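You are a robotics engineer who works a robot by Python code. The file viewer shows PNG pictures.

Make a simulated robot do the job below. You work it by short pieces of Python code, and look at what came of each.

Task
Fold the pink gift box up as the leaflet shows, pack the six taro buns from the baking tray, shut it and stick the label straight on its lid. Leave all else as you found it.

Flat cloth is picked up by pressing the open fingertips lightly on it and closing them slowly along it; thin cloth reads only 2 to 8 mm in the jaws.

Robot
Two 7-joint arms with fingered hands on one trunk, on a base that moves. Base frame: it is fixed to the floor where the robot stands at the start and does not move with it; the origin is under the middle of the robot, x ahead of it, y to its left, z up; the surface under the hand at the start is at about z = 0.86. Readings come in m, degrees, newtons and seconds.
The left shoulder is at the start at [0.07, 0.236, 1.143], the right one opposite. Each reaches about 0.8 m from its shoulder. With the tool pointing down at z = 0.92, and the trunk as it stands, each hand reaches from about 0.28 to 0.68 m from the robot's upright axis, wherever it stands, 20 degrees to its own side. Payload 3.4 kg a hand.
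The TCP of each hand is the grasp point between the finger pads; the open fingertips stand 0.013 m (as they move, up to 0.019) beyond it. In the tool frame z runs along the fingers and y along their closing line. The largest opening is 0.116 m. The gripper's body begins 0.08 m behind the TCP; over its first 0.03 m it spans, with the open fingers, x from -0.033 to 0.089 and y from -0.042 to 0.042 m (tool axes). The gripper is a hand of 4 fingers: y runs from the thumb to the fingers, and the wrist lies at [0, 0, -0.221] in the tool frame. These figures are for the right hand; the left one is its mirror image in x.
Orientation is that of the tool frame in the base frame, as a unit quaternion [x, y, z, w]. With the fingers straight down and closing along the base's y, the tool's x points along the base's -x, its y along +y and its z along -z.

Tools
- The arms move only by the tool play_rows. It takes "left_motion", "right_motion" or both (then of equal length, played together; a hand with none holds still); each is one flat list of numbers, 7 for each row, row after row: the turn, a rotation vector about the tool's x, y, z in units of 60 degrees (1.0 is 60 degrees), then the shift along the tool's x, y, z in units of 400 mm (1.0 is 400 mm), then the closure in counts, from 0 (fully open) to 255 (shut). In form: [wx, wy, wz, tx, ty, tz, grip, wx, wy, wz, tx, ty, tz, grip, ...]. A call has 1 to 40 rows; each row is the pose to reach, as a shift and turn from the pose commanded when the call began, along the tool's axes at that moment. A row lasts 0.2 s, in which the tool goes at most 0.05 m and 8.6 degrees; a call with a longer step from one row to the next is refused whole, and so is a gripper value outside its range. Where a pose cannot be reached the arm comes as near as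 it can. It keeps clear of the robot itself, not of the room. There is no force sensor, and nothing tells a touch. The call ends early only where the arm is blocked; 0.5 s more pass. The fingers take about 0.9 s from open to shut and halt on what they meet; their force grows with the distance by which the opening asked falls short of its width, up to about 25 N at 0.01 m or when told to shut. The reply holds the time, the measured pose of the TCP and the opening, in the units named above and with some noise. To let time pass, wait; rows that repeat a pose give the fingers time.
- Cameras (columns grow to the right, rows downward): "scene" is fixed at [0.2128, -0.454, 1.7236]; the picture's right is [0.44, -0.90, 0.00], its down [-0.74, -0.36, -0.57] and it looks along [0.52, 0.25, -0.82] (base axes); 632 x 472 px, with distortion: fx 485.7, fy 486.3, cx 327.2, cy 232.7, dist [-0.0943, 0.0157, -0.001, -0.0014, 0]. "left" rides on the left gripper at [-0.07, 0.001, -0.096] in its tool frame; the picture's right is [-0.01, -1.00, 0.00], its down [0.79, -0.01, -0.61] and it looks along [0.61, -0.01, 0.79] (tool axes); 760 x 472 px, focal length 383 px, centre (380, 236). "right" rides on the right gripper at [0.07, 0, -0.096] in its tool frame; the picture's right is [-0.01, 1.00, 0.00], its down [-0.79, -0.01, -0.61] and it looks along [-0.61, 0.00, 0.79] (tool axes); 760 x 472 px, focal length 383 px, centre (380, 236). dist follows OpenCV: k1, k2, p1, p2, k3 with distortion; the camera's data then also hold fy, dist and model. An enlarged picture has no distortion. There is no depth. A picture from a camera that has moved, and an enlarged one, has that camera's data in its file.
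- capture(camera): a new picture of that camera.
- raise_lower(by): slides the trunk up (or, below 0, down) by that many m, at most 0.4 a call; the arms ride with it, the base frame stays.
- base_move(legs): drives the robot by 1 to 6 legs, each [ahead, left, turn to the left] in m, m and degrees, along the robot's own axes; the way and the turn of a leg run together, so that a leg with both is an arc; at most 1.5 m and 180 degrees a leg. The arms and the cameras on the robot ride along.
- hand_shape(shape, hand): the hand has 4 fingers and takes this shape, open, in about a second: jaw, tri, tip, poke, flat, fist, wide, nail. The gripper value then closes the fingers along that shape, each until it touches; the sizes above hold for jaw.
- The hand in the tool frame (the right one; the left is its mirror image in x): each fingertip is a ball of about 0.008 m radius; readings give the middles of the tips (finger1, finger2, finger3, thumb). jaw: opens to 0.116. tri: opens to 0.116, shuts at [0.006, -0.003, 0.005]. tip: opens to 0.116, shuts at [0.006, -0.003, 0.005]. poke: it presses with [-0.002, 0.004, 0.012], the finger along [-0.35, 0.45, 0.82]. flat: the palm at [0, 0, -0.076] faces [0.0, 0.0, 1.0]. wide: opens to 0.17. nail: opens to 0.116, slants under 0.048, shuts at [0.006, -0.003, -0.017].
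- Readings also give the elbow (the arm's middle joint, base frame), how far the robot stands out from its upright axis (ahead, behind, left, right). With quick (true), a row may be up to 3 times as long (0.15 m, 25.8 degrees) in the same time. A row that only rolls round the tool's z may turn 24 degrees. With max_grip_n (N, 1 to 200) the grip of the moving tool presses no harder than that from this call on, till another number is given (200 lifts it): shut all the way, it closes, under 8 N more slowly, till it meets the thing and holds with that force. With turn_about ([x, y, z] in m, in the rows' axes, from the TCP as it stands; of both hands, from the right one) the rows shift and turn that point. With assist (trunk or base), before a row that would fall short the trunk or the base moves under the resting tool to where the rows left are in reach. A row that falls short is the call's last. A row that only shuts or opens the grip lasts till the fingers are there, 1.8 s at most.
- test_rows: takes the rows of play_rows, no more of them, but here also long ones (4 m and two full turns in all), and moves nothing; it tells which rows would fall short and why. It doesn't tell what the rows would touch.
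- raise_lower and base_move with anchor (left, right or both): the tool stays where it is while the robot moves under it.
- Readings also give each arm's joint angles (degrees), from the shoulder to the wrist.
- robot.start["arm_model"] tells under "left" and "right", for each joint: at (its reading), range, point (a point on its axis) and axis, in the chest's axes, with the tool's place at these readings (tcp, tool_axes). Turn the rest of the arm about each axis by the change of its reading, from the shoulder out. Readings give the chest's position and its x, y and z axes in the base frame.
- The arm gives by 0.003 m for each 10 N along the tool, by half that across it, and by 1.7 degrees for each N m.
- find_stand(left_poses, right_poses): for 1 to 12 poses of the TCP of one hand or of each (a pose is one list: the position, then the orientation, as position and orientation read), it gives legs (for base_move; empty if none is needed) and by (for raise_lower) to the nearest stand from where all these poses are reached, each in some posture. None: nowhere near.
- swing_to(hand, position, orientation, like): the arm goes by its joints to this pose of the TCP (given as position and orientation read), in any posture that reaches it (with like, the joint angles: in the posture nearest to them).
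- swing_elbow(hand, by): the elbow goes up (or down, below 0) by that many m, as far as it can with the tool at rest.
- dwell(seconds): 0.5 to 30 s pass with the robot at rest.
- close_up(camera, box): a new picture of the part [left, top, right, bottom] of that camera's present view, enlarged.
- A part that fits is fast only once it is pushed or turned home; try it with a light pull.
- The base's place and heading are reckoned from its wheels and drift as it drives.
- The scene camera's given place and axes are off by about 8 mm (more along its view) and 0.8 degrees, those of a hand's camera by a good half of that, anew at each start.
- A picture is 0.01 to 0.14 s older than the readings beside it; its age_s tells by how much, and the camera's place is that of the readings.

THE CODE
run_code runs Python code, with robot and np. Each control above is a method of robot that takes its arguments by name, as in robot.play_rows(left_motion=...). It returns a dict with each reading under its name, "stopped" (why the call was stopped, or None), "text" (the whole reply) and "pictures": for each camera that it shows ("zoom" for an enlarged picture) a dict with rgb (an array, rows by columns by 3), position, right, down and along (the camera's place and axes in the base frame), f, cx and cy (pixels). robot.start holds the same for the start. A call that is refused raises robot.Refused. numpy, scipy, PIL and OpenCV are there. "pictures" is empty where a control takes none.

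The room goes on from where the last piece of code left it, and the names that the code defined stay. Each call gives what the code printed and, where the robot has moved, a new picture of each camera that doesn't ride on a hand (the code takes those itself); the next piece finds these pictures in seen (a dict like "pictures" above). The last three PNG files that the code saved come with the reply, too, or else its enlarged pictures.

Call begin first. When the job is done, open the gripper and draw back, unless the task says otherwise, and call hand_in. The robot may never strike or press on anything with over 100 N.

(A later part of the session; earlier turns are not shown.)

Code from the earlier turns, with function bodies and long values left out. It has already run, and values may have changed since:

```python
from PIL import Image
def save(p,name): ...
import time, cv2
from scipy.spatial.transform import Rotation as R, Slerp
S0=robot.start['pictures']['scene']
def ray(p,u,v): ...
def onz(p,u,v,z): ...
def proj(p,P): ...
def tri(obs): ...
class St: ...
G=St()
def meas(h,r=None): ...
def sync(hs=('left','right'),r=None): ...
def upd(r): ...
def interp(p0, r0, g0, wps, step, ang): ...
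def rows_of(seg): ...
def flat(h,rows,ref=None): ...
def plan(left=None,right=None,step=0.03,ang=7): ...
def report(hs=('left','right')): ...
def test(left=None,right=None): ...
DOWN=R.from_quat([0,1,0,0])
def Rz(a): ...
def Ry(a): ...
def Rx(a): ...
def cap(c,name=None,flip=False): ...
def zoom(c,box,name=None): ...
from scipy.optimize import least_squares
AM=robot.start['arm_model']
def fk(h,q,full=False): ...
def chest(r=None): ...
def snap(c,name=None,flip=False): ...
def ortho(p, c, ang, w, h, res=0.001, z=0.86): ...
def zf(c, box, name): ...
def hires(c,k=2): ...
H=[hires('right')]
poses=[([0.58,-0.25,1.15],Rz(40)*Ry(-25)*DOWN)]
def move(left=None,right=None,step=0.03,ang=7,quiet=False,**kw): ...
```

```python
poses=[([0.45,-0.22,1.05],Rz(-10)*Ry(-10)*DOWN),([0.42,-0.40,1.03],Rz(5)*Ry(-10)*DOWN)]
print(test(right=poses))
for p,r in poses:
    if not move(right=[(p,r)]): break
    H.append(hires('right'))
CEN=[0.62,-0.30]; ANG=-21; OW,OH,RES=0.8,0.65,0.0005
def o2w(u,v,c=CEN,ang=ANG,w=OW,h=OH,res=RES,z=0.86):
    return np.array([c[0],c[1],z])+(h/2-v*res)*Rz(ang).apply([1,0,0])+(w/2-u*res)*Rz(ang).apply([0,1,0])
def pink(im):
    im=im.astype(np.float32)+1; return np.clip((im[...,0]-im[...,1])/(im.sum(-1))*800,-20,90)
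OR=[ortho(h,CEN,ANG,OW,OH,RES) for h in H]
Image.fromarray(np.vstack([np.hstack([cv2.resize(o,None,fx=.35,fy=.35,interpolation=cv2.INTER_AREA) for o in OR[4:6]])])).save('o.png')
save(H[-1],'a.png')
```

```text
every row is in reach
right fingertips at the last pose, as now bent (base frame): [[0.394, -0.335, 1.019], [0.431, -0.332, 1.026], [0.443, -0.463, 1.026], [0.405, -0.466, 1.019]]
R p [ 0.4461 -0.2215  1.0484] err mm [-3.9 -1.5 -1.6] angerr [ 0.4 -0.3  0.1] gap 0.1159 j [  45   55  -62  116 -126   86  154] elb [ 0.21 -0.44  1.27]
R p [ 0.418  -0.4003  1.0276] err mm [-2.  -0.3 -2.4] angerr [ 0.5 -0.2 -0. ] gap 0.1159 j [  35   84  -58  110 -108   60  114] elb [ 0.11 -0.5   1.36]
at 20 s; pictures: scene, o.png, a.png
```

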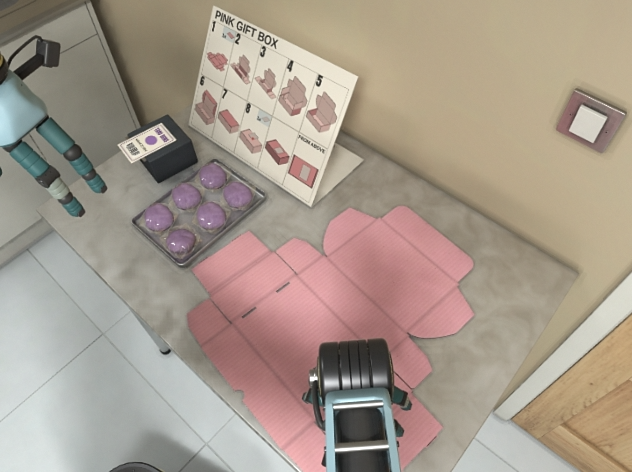

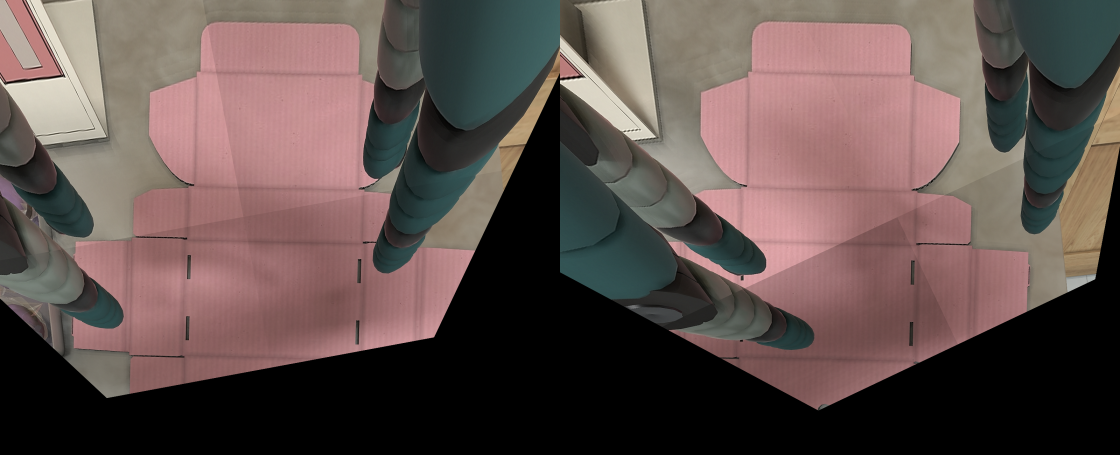

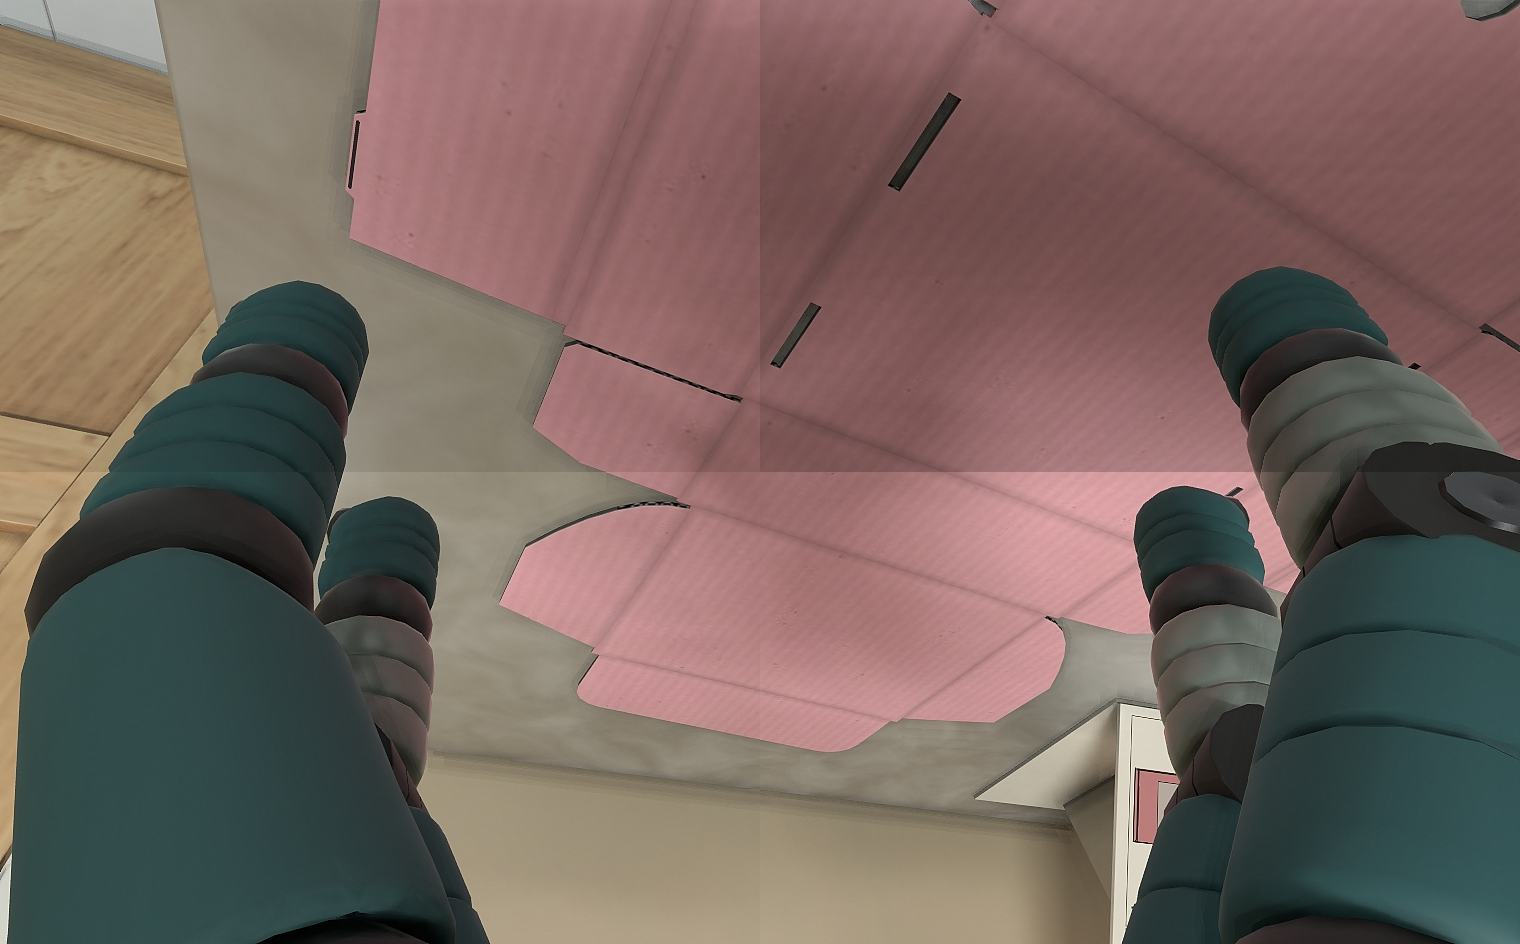

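```python
def feats(im):
    pk=pink(im); m=(pk>25).astype(np.uint8)
    f=cv2.GaussianBlur(np.clip(pk,0,45),(0,0),1.2)
    return f
FS=[feats(o) for o in OR]
def valid(o):
    o=o.astype(int); teal=((o[...,1]>o[...,0]+8)|(o.sum(-1)==0)).astype(np.uint8)
    teal=cv2.morphologyEx(teal,cv2.MORPH_OPEN,np.ones((7,7),np.uint8))
    return cv2.dilate(teal,np.ones((61,61),np.uint8))==0
VS=[valid(o) for o in OR]
pts=[]
for ref in (0,2,1):
    c=cv2.goodFeaturesToTrack(FS[ref],120,0.03,24,mask=VS[ref].astype(np.uint8),blockSize=11)[:,0]
    for u,v in c:
        u,v=int(u),int(v)
        if not(100<u<1400 and 40<v<1200): continue
        if (pink(OR[ref][v-8:v+8,u-8:u+8])>35).mean()<0.1: continue
        if any(np.hypot(u-q[1],v-q[2])<22 for q in pts): continue
        pts.append((ref,u,v))
def match(T,F,u,v,s=36,w=16):
    if min(u,v)-s-w<0 or v+s+w>=F.shape[0] or u+s+w>=F.shape[1]: return None
    m=cv2.matchTemplate(F[v-s-w:v+s+w+1,u-s-w:u+s+w+1],T,cv2.TM_CCOEFF_NORMED)
    j,i=np.unravel_index(m.argmax(),m.shape)
    if m[j,i]<0.85 or i in(0,2*s) or j in(0,2*s): return None
    du=0.5*(m[j,i-1]-m[j,i+1])/(m[j,i-1]-2*m[j,i]+m[j,i+1]); dv=0.5*(m[j-1,i]-m[j+1,i])/(m[j-1,i]-2*m[j,i]+m[j+1,i])
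    return u+i-s+du,v+j-s+dv
OBS=[];X0=[];TPL=[]
for ref,u,v in pts:
    T=FS[ref][v-16:v+17,u-16:u+17]; ob=[]
    for k in range(len(H)):
        if not VS[k][v,u]: continue
        m=match(T,FS[k],u,v)
        if m: ob.append((k,proj(H[k],o2w(*m))[0]))
    if len(ob)>=3:
        for k,uv in ob: OBS.append((len(X0),k,uv))
        X0.append(o2w(u,v)); TPL.append((T,u,v))
X0=np.array(X0); print(len(pts),len(X0),len(OBS))
def corr(p,d):
    # d: 3 rot (cam axes, rad) + 3 trans (cam axes)
    M=np.c_[p['right'],p['down'],p['along']]; M2=M@R.from_rotvec(d[:3]).as_matrix()
    q=dict(p); q['position']=np.array(p['position'])+M@d[3:6]; q['right'],q['down'],q['along']=M2.T; return q
nv=len(H)
def res(x):
    d=x[:6]; dv=x[6:6+6*nv].reshape(nv,6); X=x[6+6*nv:].reshape(-1,3); o=[]
    for k in range(nv):
        ob=[a for a in OBS if a[1]==k]; c=corr(H[k],d+dv[k])
        o.append((proj(c,X[[a[0] for a in ob]])-np.array([a[2] for a in ob])).ravel()/0.7)
    o.append(d/np.array([.008]*3+[.005]*3)); o.append((dv/np.array([.0012]*3+[.0008]*3)).ravel())
    return np.concatenate(o)
s=least_squares(res,np.r_[np.zeros(6+6*nv),X0.ravel()],loss='soft_l1',x_scale=0.002)
CAL={'right':s.x[:6]}; XB=s.x[6+6*nv:].reshape(-1,3)
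print(np.degrees(s.x[:3]),s.x[3:6]*1000,np.median(np.abs(s.fun))); print(s.x[6:6+6*nv].reshape(nv,6)*1000)
im=OR[0].copy()
for (T,u,v),X in zip(TPL,XB):
    cv2.circle(im,(u,v),4,(255,255,0),-1); cv2.putText(im,'%.1f'%((X[2]-0.86)*1000),(u+5,v-5),0,0.7,(0,0,255),2)
Image.fromarray(im).save('o.png')
```

```text
112 54 232
[0.4427 0.2781 0.1786] [-4.4584  0.7354  6.278 ] 0.24148389025640427
[[-0.5046  0.3431 -1.5475 -0.2871 -0.3542 -0.2229]
 [ 0.6693  0.4729  1.1248  0.6704  0.4461 -0.3775]
 [-1.0464 -1.0946  0.6747 -0.3293 -0.1252  1.1264]
 [ 0.3948  0.0084  0.0723  0.2149 -0.0654 -0.1625]
 [-0.1932  1.0684 -0.3748 -0.0508  0.2006  0.3834]
 [ 0.7085 -0.8149 -0.11   -0.1859 -0.0529 -0.1874]]
at 20 s; pictures: o.png
```

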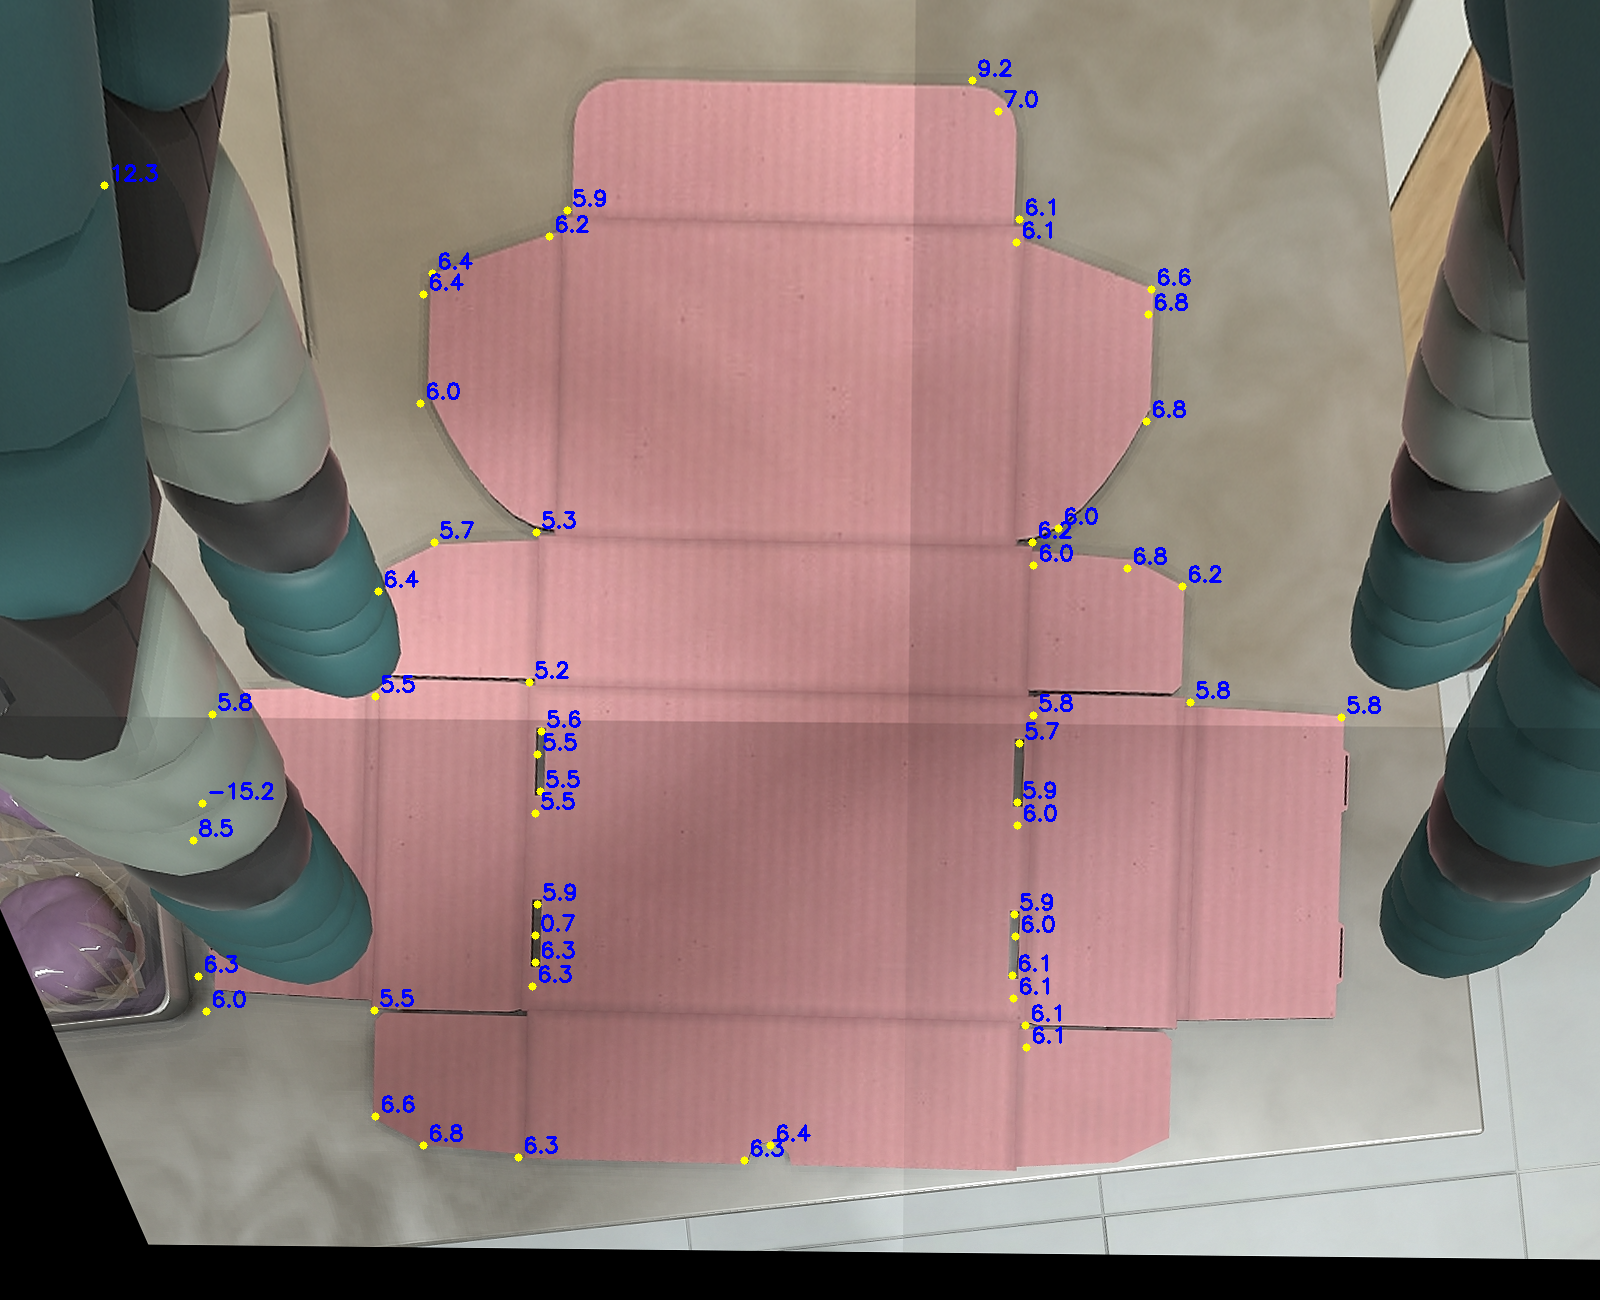

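```python
def W(i): return XB[i]
# slot corners -> frame
def near(u,v):
    i=np.argmin([np.hypot(t[1]-u,t[2]-v) for t in TPL]); return i
Hc=[corr(h,CAL['right']+s.x[6+6*k:12+6*k]) for k,h in enumerate(H)]
def refine(u,v): # ortho px of view 0 -> world with corrected cam
    return onz(Hc[0],*proj(H[0],o2w(u,v))[0],0.866)
a=[refine(*q) for q in[(540,761),(536,934),(1019,771),(1014,945)]]
c0=np.mean(a,0); dv=(a[0]+a[1]-a[2]-a[3])/2; ang0=np.degrees(np.arctan2(dv[1],dv[0]))-90
print(c0,ang0,np.linalg.norm(dv))
def grid(im,w,h,res,cu=0,cv=0,st=0.02):
    im=im.copy()
    for u in np.arange(-1,1,st):
        y=int(round((h/2-(u-cu))/res))
        if 0<=y<im.shape[0]: cv2.line(im,(0,y),(12,y),(0,0,255),1); cv2.putText(im,'%d'%round(u*1000),(14,y+4),0,0.4,(0,0,255),1)
        x=int(round((w/2-(u-cv))/res))
        if 0<=x<im.shape[1]: cv2.line(im,(x,0),(x,12),(0,0,255),1); cv2.putText(im,'%d'%round(u*1000),(x-12,24),0,0.4,(0,0,255),1)
    return im
cc=c0+Rz(ang0).apply([0.08,0,0])
o=ortho(Hc[0],cc,ang0,0.7,0.6,0.0005,0.866)
Image.fromarray(grid(o,0.7,0.6,0.0005,0.08,0)).save('o.png')
```

```text
[ 0.5238 -0.2549  0.866 ] -22.30687947905396 0.2331134852457741
at 20 s; pictures: o.png
```

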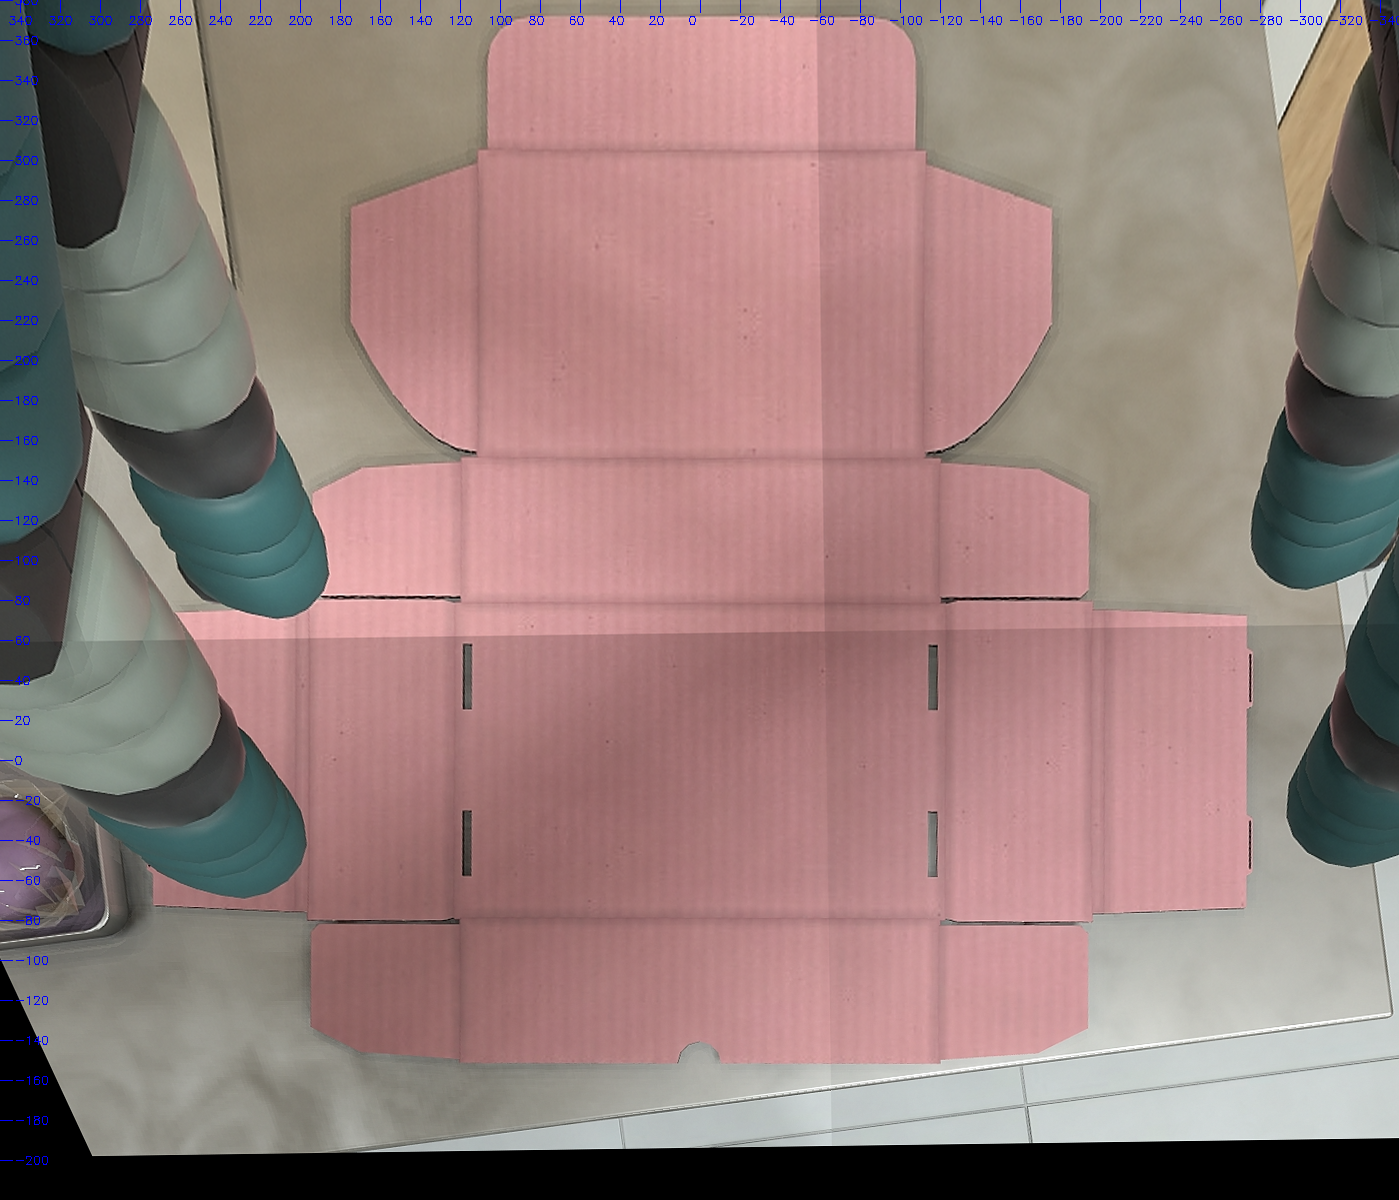

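```python
move(right=[([0.40,-0.33,1.2],DOWN)])
r=upd(robot.base_move(legs=[[0.045,-0.06,0],[0,0,-22.0]])); print(r['text']); sync()
```

```text
R p [ 0.396  -0.3304  1.1982] err mm [-4.  -0.4 -1.8] angerr [ 0.2 -0.2  0.3] gap 0.1159 j [ 51  78 -44 121 -93 100 130] elb [ 0.15 -0.5   1.37]
time_s: 25.2
left_position: [0.4282, -0.2097, 1.3073]
left_orientation: [0.187, 0.982, 0.001, -0.001]
left_finger_gap: 0.1162
left_shape: jaw
left_fingertips: [[-0.0189, 0.0654, 0.005], [0.0186, 0.066, 0.0057], [0.0193, -0.0658, 0.0046], [-0.0195, -0.0658, 0.0047]]
left_joint angles: [95.8, 15.9, -73.2, 95.6, -82.4, 107.7, -8.3]
left_elbow: [0.4654, 0.0824, 1.4321]
right_position: [0.2913, -0.5113, 1.1987]
right_orientation: [0.185, 0.983, 0.002, 0.002]
right_finger_gap: 0.1159
right_shape: jaw
right_fingertips: [[0.0188, 0.0657, 0.005], [-0.0189, 0.0656, 0.0044], [-0.0193, -0.0662, 0.0049], [0.0199, -0.0659, 0.0054]]
right_joint angles: [51.1, 77.4, -43.8, 121.0, -92.8, 100.5, 129.7]
right_elbow: [-0.0026, -0.5762, 1.3649]
trunk travel left (down, up): [-0.905, 0.035]
robot x, y, heading: [0.0417, -0.0608, -21.6]
stands out: [0.507, 0.263, 0.347, 0.571]
chest position: [0.0473, -0.0622, 1.3982]
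chest axes: [[0.9297, -0.3682, -0.0028], [0.3682, 0.9297, 0.0012], [0.0022, -0.0021, 1.0]]
at 25 s; pictures: scene
```

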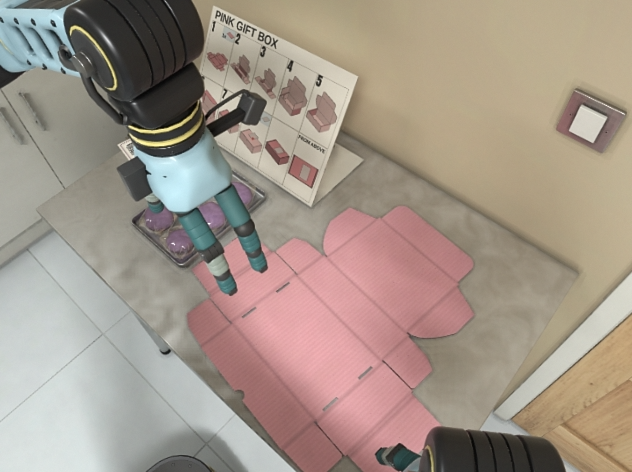

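```python
G.c=c0.copy(); G.a=ang0; G.zt=0.863
def BP(u,v,z): return np.array([G.c[0],G.c[1],G.zt])+Rz(G.a).apply([u/1000,v/1000,z/1000])
def BR(r): return Rz(G.a)*r
def toB(P): return Rz(-G.a).apply(np.array(P)-np.array([G.c[0],G.c[1],G.zt]))*1000
HLft=[]
poses=[(BP(60,60,300),BR(Ry(-25)*DOWN)),(BP(20,130,260),BR(Rz(50)*Ry(-10)*DOWN)),(BP(0,130,250),BR(Rz(100)*Ry(-5)*DOWN)),(BP(-80,110,250),BR(Rz(150)*DOWN))]
print(test(left=poses))
for p,r in poses:
    if not move(left=[(p,r)]): break
    HLft.append(hires('left'))
ims=[ortho(h,CEN,ANG,0.8,0.65,0.0016,0.866) for h in HLft]
Image.fromarray(np.vstack([np.hstack(ims[:2]),np.hstack(ims[2:4])])).save('o.png')
```

```text
every row is in reach
left fingertips at the last pose, as now bent (base frame): [[0.427, -0.145, 1.108], [0.45, -0.176, 1.109], [0.555, -0.095, 1.109], [0.531, -0.065, 1.109]]
L p [ 0.5987 -0.2203  1.1617] err mm [-3.3  1.9 -1.3] angerr [ 0.1 -0.1 -0.1] gap 0.1162 j [  90   24  -95   91 -114   75  -20] elb [0.47 0.12 1.39]
L p [ 0.5899 -0.1402  1.1245] err mm [-1.7  2.   1.5] angerr [ 0. -0. -0.] gap 0.1162 j [  84   28  -92   86 -105   88   18] elb [0.47 0.14 1.37]
L p [ 0.5733 -0.1331  1.1141] err mm [0.2 1.5 1.1] angerr [ 0.  -0.3 -0.1] gap 0.1162 j [  80   28  -87   83 -101   92   64] elb [0.47 0.14 1.36]
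L p [ 0.4906 -0.1201  1.1142] err mm [-0.9  2.7  1.2] angerr [-0.1 -0.2 -0.3] gap 0.1162 j [  74   38  -83  107 -103   91  127] elb [0.46 0.18 1.34]
at 35 s; pictures: scene, o.png
```

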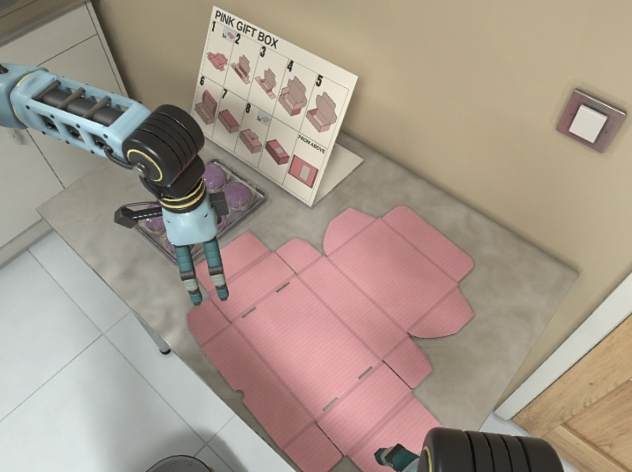

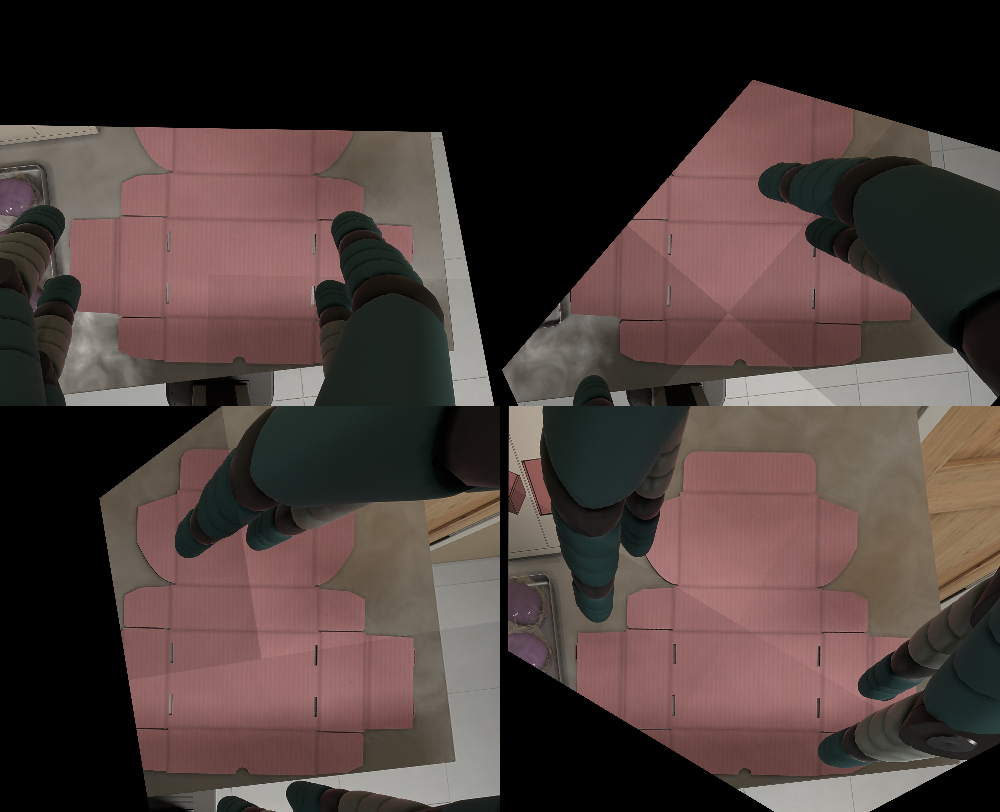

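```python
move(left=[(BP(-150,130,170),BR(Rz(160)*Ry(15)*DOWN))]); HLft.append(hires('left'))
HR2=[]
move(right=[(BP(-110,-120,260),BR(Rz(15)*DOWN))]); HR2.append(hires('right'))
move(right=[(BP(-100,-230,200),BR(Rz(60)*DOWN))]); HR2.append(hires('right'))
move(left=[(BP(-150,260,250),BR(Rz(140)*DOWN))],right=[(BP(-200,-330,250),BR(Rz(40)*DOWN))])
HS=hires('scene',3)
print(HS['tiles'][0][0])
good=[i for i in range(len(XB)) if 0.8648<XB[i,2]<0.867 and 150<TPL[i][1] and not(TPL[i][1]<220 and TPL[i][2]<900 and TPL[i][2]>750)]
XG=XB[good].copy(); XG[:,2]=0.866
REF=feats(ortho(Hc[0],CEN,ANG,OW,OH,RES,0.866))
def w2o(P,c=CEN,ang=ANG,w=OW,h=OH,res=RES):
    d=Rz(-ang).apply(np.atleast_2d(P)-np.array([c[0],c[1],0])); return np.c_[(w/2-d[:,1])/res,(h/2-d[:,0])/res]
def obs_of(p,s_=44):
    o=ortho(p,CEN,ANG,OW,OH,RES,0.866); F=feats(o); V=valid(o); out=[]
    for i in good:
        T,u0,v0=TPL[i]; X=XB[i].copy()
        u,v=np.round(w2o(X)[0]).astype(int)
        if not V[v,u]: continue
        m=match(T,F,u,v,s=s_)
        if m: out.append((X,proj(p,o2w(*m,z=0.866))[0]))
    return np.array([a for a,b in out]),np.array([b for a,b in out])
VV=HLft+HR2; OB=[obs_of(p) for p in VV]; print([len(o[0]) for o in OB])
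def xf(X,t): return Rz(np.degrees(t[2])).apply(X-c0)+c0+np.array([t[0],t[1],0])
def res2(x):
    d=x[:6]; t=x[6:9]; dv=x[9:].reshape(-1,6); o=[]
    for k,(p,(X,uv)) in enumerate(zip(VV,OB)):
        c=corr(p,(d if p['cam']=='left' else CAL['right'])+dv[k]); o.append((proj(c,xf(X,t))-uv).ravel()/0.8)
    o.append(d/np.array([.008]*3+[.005]*3)); o.append((dv/np.array([.0012]*3+[.0008]*3)).ravel())
    return np.concatenate(o)
s2=least_squares(res2,np.zeros(9+6*len(VV)),loss='cauchy',x_scale=0.002)
print(np.degrees(s2.x[:3]),s2.x[3:6]*1000,s2.x[6:8]*1000,np.degrees(s2.x[8]),np.median(np.abs(s2.fun))); print(s2.x[9:].reshape(-1,6)*1000)
CAL['left']=s2.x[:6]; T0=s2.x[6:9]
X,uv=obs_of(HS,60); print(len(X))
s3=least_squares(lambda d:np.r_[(proj(corr(HS,d),xf(X,T0))-uv).ravel()/0.8,d/np.array([.014]*3+[.008,.008,.015])],np.zeros(6),loss='soft_l1',x_scale=0.002)
print(np.degrees(s3.x[:3]),s3.x[3:]*1000,np.median(np.abs(s3.fun))); CAL['scene']=s3.x
```

```text
L p [ 0.4338 -0.0754  1.0346] err mm [-0.5  2.3  1.6] angerr [-0.2 -0.2  0.1] gap 0.1162 j [  59   53  -91  130 -134   75  151] elb [0.42 0.27 1.3 ]
R p [ 0.3751 -0.3241  1.1207] err mm [-1.3  0.1 -2.3] angerr [ 0.1  0.1 -0.1] gap 0.1159 j [  58   40  -65  116 -111  103  144] elb [ 0.15 -0.52  1.29]
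R p [ 0.3446 -0.4307  1.0605] err mm [ 0.7 -1.  -2.5] angerr [-0.1 -0.1 -0.1] gap 0.1159 j [  52   59  -68  115 -112   87   83] elb [ 0.07 -0.56  1.31]
L p [0.4827 0.0451 1.113 ] err mm [-1.   2.5  0. ] angerr [-0.2 -0.   0.1] gap 0.1162 j [  71   73  -82  128 -101   85  104] elb [0.39 0.33 1.37]
R p [ 0.2141 -0.4849  1.1104] err mm [ 0.6 -0.6 -2.6] angerr [-0.1  0.1  0. ] gap 0.1159 j [ 47  96 -63 136 -99  76  94] elb [-0.07 -0.56  1.41]
{'position': array([ 0.2128, -0.454 ,  1.7236]), 'right': array([ 0.4366, -0.8997,  0.    ]), 'down': array([-0.7362, -0.3572, -0.5748]), 'along': array([ 0.5171,  0.2509, -0.8183]), 'f': 1336.5, 'cx': 956.4, 'cy': 680.5, 'age_s': 0.089}
[31, 25, 35, 35, 29, 40, 34]
[0.0868 0.1822 0.2906] [ 4.5322  3.0607 -1.4168] [0.1463 2.4791] 0.19507841899191264 0.46839433208131
[[ 0.1064 -2.9899 -2.8671  0.273   0.0138  0.8935]
 [ 0.1344 -0.1385 -0.7442 -2.0408 -0.7951 -0.7021]
 [-0.264  -0.3315  0.5497 -0.0834 -0.3149 -0.002 ]
 [-1.9051  0.7375  0.6187  0.4776  1.3742  0.2133]
 [ 1.474   0.4375  0.104  -0.1885  1.2118 -0.2553]
 [ 0.9314 -2.8817 -0.6257 -0.2306 -1.6704 -0.0587]
 [ 0.2463 -0.81    0.1058  0.0585 -0.776   0.0722]]
7
[ 1.0923 -0.8076  1.1578] [ 9.707  -0.1657 30.3355] 1.287576112251061
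at 44 s; pictures: scene, 118_zoom.png, 119_zoom.png, 120_zoom.png
```

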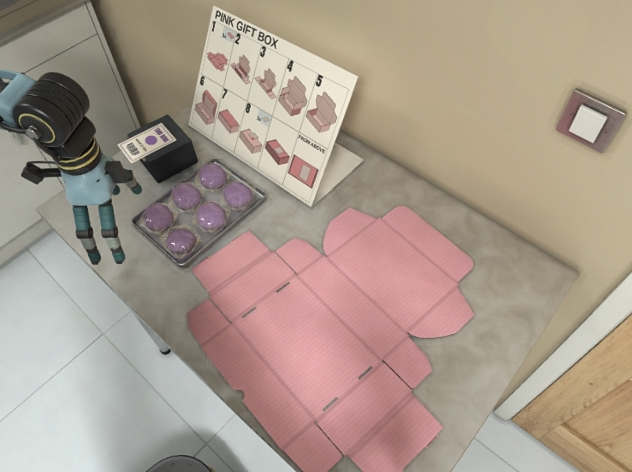

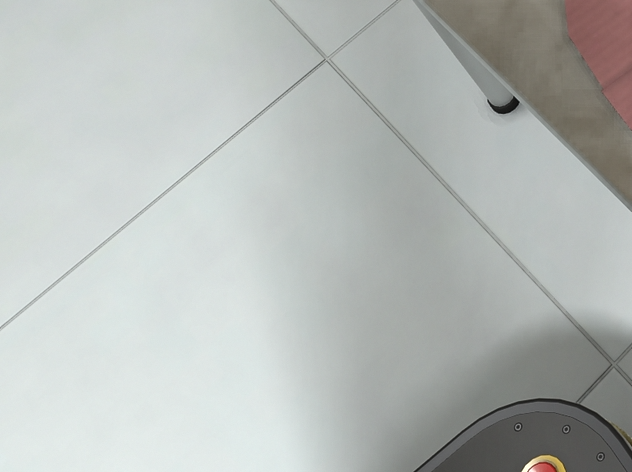

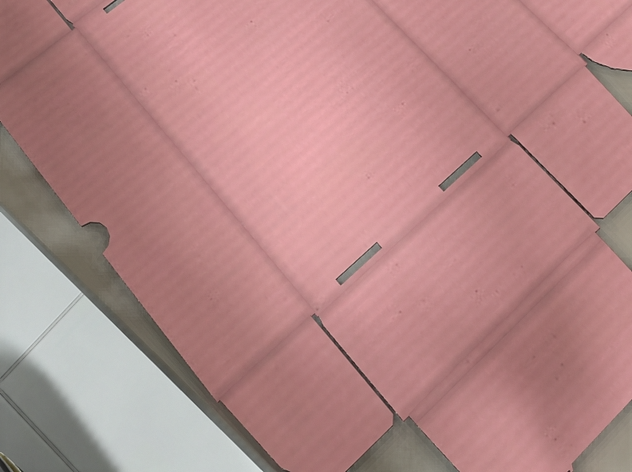

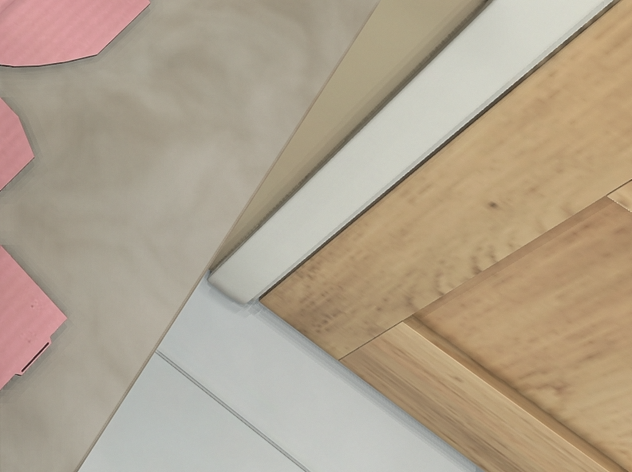

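```python
def nopic(): Image.fromarray(np.zeros((8,8,3),np.uint8)).save('n.png')
ZS=zoom('scene',[170,190,490,472]); ZS['cam']='scene'
X,uv=obs_of(ZS,50); print(len(X))
s3=least_squares(lambda d:np.r_[(proj(corr(ZS,d),xf(X,T0))-uv).ravel()/0.5,d/np.array([.014]*3+[.008,.008,.015])],np.zeros(6),loss='soft_l1',x_scale=0.002)
print(np.degrees(s3.x[:3]),s3.x[3:]*1000,np.median(np.abs(s3.fun))); CAL['scene']=s3.x
G.c=c0+np.array([T0[0],T0[1],0]); G.a=ang0+np.degrees(T0[2]); print(G.c,G.a)
def C(p,cam=None): return corr(p,CAL[cam or p['cam']])
def shot(c,box=None):
    p=dict(cap(c) if box is None else zoom(c,box)); p['cam']=c; return C(p)
# hand held level: tool z along scene right-ish, tool x toward the scene camera
SC=C(S0,'scene'); P=BP(-20,-60,260); xx=SC['position']-P; xx/=np.linalg.norm(xx)
zz=BR(R.identity()).apply([0.8,0.6,0]); zz-=xx*(zz@xx); zz/=np.linalg.norm(zz)
for sg in(1,-1):
    RR=R.from_matrix(np.c_[sg*xx,np.cross(zz,sg*xx),zz]); print(test(right=[(P,RR)]))
nopic()
```

```text
46
[ 0.3003 -0.2392 -0.0551] [-1.3682 -3.0741 25.5719] 0.5606337787116331
[ 0.5239 -0.2524  0.866 ] -22.11180106006205
right hand would fall short: row 1 (row 1: joint 4 at its end (1 is at the shoulder); short by 0.289 m and 154.0 degrees; another posture of the arm reaches the last pose; with assist the robot looks for a place from which the rows are in reach)
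right fingertips at the last pose, as now bent (base frame): [[0.496, -0.367, 1.132], [0.511, -0.359, 1.098], [0.478, -0.232, 1.115], [0.463, -0.241, 1.149]]
right hand would fall short: row 1 (row 1: joint 5 at its end (1 is at the shoulder); short by 0.175 m and 62.0 degrees; another posture of the arm reaches the last pose; with assist the robot looks for a place from which the rows are in reach)
right fingertips at the last pose, as now bent (base frame): [[0.478, -0.232, 1.115], [0.463, -0.241, 1.149], [0.496, -0.367, 1.132], [0.511, -0.359, 1.098]]
at 44 s; pictures: scene, n.png
```

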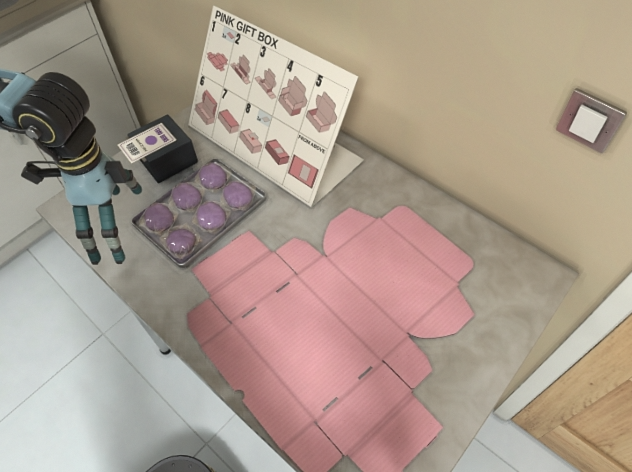

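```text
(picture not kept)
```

```python
KIN={}
for h in('left','right'):
    m=AM[h]; ax=np.array(m['axis']); ax/=np.linalg.norm(ax,axis=1)[:,None]
    K=[np.array([[0,-a[2],a[1]],[a[2],0,-a[0]],[-a[1],a[0],0]]) for a in ax]
    KIN[h]=dict(ax=ax,K=K,K2=[k@k for k in K],p=np.array(m['point']),at=np.radians(m['at']),lo=np.radians(np.array(m['range'])[:,0]),hi=np.radians(np.array(m['range'])[:,1]),tcp=np.array(m['tcp']),O=np.array(m['tool_axes']).T)
I3=np.eye(3)
def fkj(h,q):
    k=KIN[h]; Rm=I3; t=np.zeros(3); pts=np.zeros((7,3)); axs=np.zeros((7,3))
    for i in range(7):
        d=q[i]-k['at'][i]; pts[i]=Rm@k['p'][i]+t; axs[i]=Rm@k['ax'][i]
        Rm=Rm@(I3+np.sin(d)*k['K'][i]+(1-np.cos(d))*k['K2'][i]); t=pts[i]-Rm@k['p'][i]
    P=Rm@k['tcp']+t
    return P,Rm@k['O'],np.vstack([np.cross(axs,P-pts).T,axs.T]),pts
def ik(h,P,Rr,q0=None,dz=0,it=60,pull=0.15):
    c,A=chest(); c=c+[0,0,dz]; Pt=A.T@(np.array(P)-c); Ot=A.T@Rr.as_matrix(); k=KIN[h]
    q=np.radians(G.last[h+'_joint angles'] if q0 is None else q0).copy(); mid=(k['lo']+k['hi'])/2; half=(k['hi']-k['lo'])/2
    for n in range(it):
        p,O,J,pts=fkj(h,q); e=np.r_[Pt-p,0.3*R.from_matrix(Ot@O.T).as_rotvec()]; J=J.copy(); J[3:]*=0.3
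        Ji=J.T@np.linalg.inv(J@J.T+1e-4*np.eye(6)); dq=Ji@e
        if n<it-8: dq+=(np.eye(7)-Ji@J)@(-pull*((q-mid)/half)**7)
        dq*=min(1,0.3/(np.abs(dq).max()+1e-9)); q=np.clip(q+dq,k['lo'],k['hi'])
    p,O,J,pts=fkj(h,q); err=np.linalg.norm(Pt-p)+0.3*R.from_matrix(Ot@O.T).magnitude()
    return np.degrees(q),err,np.degrees(np.minimum(q-k['lo'],k['hi']-q).min()),(A@pts.T).T+c
def ikbest(h,P,Rr,dz=0):
    out=[]
    for j7 in(-110,0,110):
        for q0 in([50,50,-60,100,-100,80,j7],[40,30,-20,90,0,40,j7],[40,50,-60,100,60,-60,j7]):
            q,e,m,pts=ik(h,P,Rr,q0,dz,it=40)
            if e<0.002: out.append((round(m),np.round(q).astype(int),np.round(toB(pts[3]))))
    out.sort(key=lambda x:-x[0]); return out
def TO(z,y=None,x=None):
    # tool orientation from axes given in the box frame
    z=np.array(z,float); z/=np.linalg.norm(z)
    if y is not None:
        y=np.array(y,float); y-=z*(y@z); y/=np.linalg.norm(y); x=np.cross(y,z)
    else:
        x=np.array(x,float); x-=z*(x@z); x/=np.linalg.norm(x); y=np.cross(z,x)
    return BR(R.from_matrix(np.c_[x,y,z]))
d=toB(SC['position'])-np.array([-20,-60,200]); d/=np.linalg.norm(d); print(toB(SC['position']),d)
z=np.array([0.6,0.8,0]); z-=d*(z@d)*0.3
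for sg in(1,-1):
    for o in ikbest('right',BP(-20,-60,200),TO([0.5,0.8,-0.1],x=sg*d))[:3]: print(sg,o)
print(G.last['right_joint angles'],toB(chest()[0]))
```

```text
[-201.8412 -290.1409  841.4415] [-0.2578 -0.3263  0.9094]
1 (51, array([ 43,  51, -88,  93,  41,  26,  99]), array([-311., -430.,  394.]))
1 (51, array([ 47,  51, -94,  93,  47,  27,  95]), array([-302., -430.,  402.]))
1 (49, array([  0,  27, -23,  93, 115, -35,  -7]), array([-416., -352.,  286.]))
-1 (51, array([ 10,  40, -41,  93, -36,  24, -24]), array([-385., -396.,  319.]))
-1 (51, array([ 28,  49, -67,  93,  13,  21, -60]), array([-341., -424.,  363.]))
-1 (51, array([  5,  34, -32,  93, -52,  29, -14]), array([-401., -377.,  303.]))
[47.4, 95.6, -63.3, 136.5, -99.1, 76.4, 93.5] [-514.4939   -1.9792  533.8   ]
at 44 s; pictures: none, as the robot has not moved
```

```python
def swing(h,P,Rr,like=None):
    kw=dict(hand=h,position=[float(x) for x in P],orientation=[float(x) for x in Rr.as_quat()])
    if like is not None: kw['like']=[float(x) for x in like]
    r=upd(robot.swing_to(**kw)); G.cmd[h]=[np.array(P),Rr]
    if r['stopped']: print('STOPPED',r['stopped']); sync([h])
    report([h])
def shape(h,s):
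    r=upd(robot.hand_shape(shape=s,hand=h)); G.grip[h]=0; return r
def grip(h,g,n=1,**kw):
    return move(**{h:[(None,None,g,1)]+[(None,None,g,1)]*(n-1)},quiet=True,**kw)
RR=TO([0.5,0.8,-0.1],x=-d)
swing('right',BP(-20,-60,200),RR,[10,40,-41,93,-36,24,-24])
uv=proj(SC,G.cmd['right'][0]+RR.apply([0,0,-0.045]))[0]; print(uv)
box=[uv[0]-75,uv[1]-56,uv[0]+75,uv[1]+56]
def handpic():
    p=shot('scene',box); P,Rr=meas('right')
    # ortho in the tool's y-z plane at x=-0.019
    V,U=np.mgrid[0:400,0:400]; Q=P+Rr.apply(np.c_[np.full(160000,-0.019),(U.ravel()-200)*0.0005,(V.ravel()-320)*0.0005])
    m=proj(p,Q).astype(np.float32).reshape(400,400,2); im=cv2.remap(np.asarray(p['rgb']).astype(np.uint8),m[...,0],m[...,1],cv2.INTER_CUBIC)
    cv2.drawMarker(im,(200,320),(255,255,0),cv2.MARKER_CROSS,20)
    return im
ims=[]
for s_,g in(('jaw',0),('jaw',130),('jaw',255),('nail',150),('nail',200),('nail',255)):
    if G.last['right_shape']!=s_: shape('right',s_)
    grip('right',g); print(s_,g,G.last['right_finger_gap'],G.last['right_fingertips']); ims.append(handpic())
Image.fromarray(np.vstack([np.hstack(ims[:3]),np.hstack(ims[3:])])).save('o.png')
```

```text
R p [ 0.4828 -0.3002  1.0633] err mm [0.  0.3 0.3] angerr [ 0.2  0.  -0.1] gap 0.1159 j [  9  39 -40  94 -38  25 -23] elb [ 0.02 -0.48  1.18]
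[320.977  353.6345]
jaw 0 0.1159 [[0.0188, 0.0657, 0.005], [-0.0189, 0.0656, 0.0044], [-0.0193, -0.0662, 0.0049], [0.0199, -0.0659, 0.0054]]
jaw 130 0.056 [[0.0196, 0.0361, 0.0052], [-0.0189, 0.036, 0.0055], [-0.0192, -0.0359, 0.0048], [0.0192, -0.0362, 0.0037]]
jaw 255 0.0001 [[0.0188, 0.0055, 0.005], [-0.0196, 0.005, 0.0038], [-0.0193, -0.0057, 0.0043], [0.0187, -0.0038, 0.0044]]
nail 150 0.0466 [[0.019, 0.0265, -0.0137], [-0.0184, 0.0259, -0.014], [-0.0196, -0.0267, -0.0139], [0.0197, -0.0268, -0.0146]]
nail 200 0.0242 [[0.0185, 0.0189, -0.0192], [-0.0183, 0.0185, -0.0188], [-0.019, -0.0182, -0.0177], [0.0186, -0.0196, -0.0188]]
nail 255 0.0002 [[0.019, 0.0043, -0.0186], [-0.0194, 0.0053, -0.0189], [-0.0191, -0.0051, -0.019], [0.0189, -0.0049, -0.0191]]
at 56 s; pictures: scene, o.png
```

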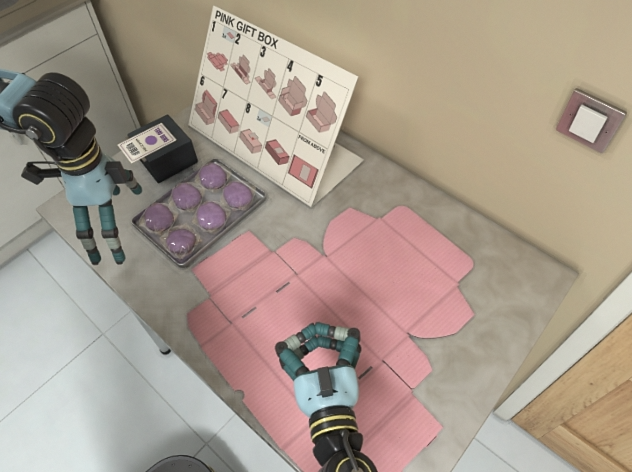

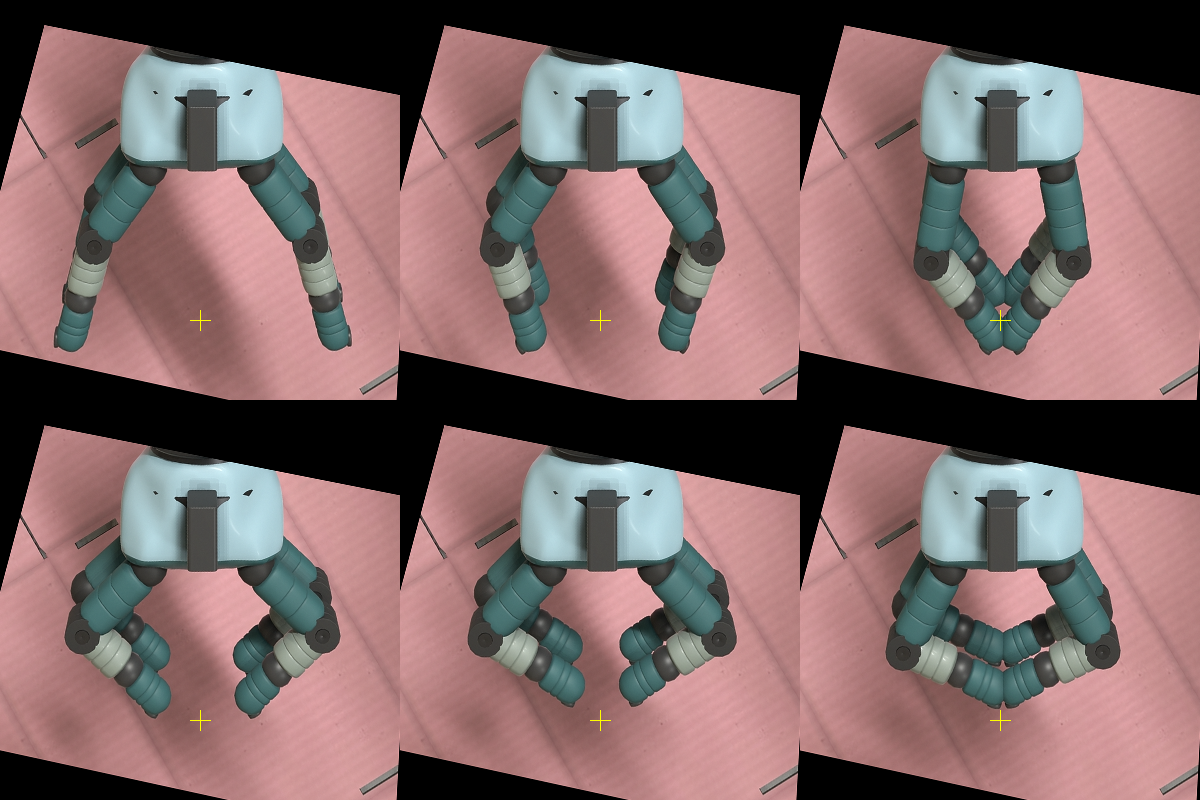

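```python
grip('right',165)
P,Rr=meas('right'); uv2=proj(SC,P+Rr.apply([-0.019,0,-0.015]))[0]
p=shot('scene',[uv2[0]-40,uv2[1]-30,uv2[0]+40,uv2[1]+30]); save(p,'a.png'); print(G.last['right_finger_gap'],G.last['right_fingertips'])
ims=[]
for s_,g in(('poke',0),('flat',0),('tip',255),('tri',255),('wide',0),('fist',0)):
    if G.last['right_shape']!=s_: shape('right',s_)
    if g: grip('right',g)
    print(s_,g,G.last['right_finger_gap'],G.last['right_fingertips']); ims.append(handpic())
Image.fromarray(np.vstack([np.hstack(ims[:3]),np.hstack(ims[3:])])).save('o.png')
```

```text
0.0411 [[0.019, 0.0261, -0.0149], [-0.0187, 0.0258, -0.0147], [-0.0192, -0.0265, -0.0163], [0.0192, -0.0273, -0.0144]]
poke 0 0.0002 [[0.0193, 0.0135, -0.0174], [-0.019, 0.0121, -0.0191], [-0.0192, -0.0121, -0.0194], [0.0031, 0.0029, 0.0053]]
flat 0 0.0002 [[0.0189, 0.018, 0.0142], [-0.0193, 0.011, 0.0129], [-0.0188, -0.0119, 0.0136], [0.008, 0.0172, 0.0027]]
tip 255 0.0 [[0.0193, 0.0067, 0.0053], [-0.0195, 0.0052, 0.0033], [-0.0189, -0.0047, 0.0039], [0.0187, -0.0036, 0.0032]]
tri 255 0.0 [[0.0193, 0.0068, 0.0051], [-0.0195, 0.0063, 0.0048], [-0.0194, -0.0047, 0.0041], [0.0193, -0.0038, 0.0044]]
wide 0 0.1675 [[0.0187, 0.0886, -0.0095], [-0.0185, 0.0892, -0.0099], [-0.0184, -0.0865, -0.0074], [0.0185, -0.0883, -0.008]]
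fist 0 0.0003 [[0.019, -0.0209, -0.0054], [-0.0195, 0.0004, 0.0093], [-0.0192, -0.0068, 0.0108], [0.0191, -0.0271, 0.0132]]
at 74 s; pictures: scene, a.png, o.png
```

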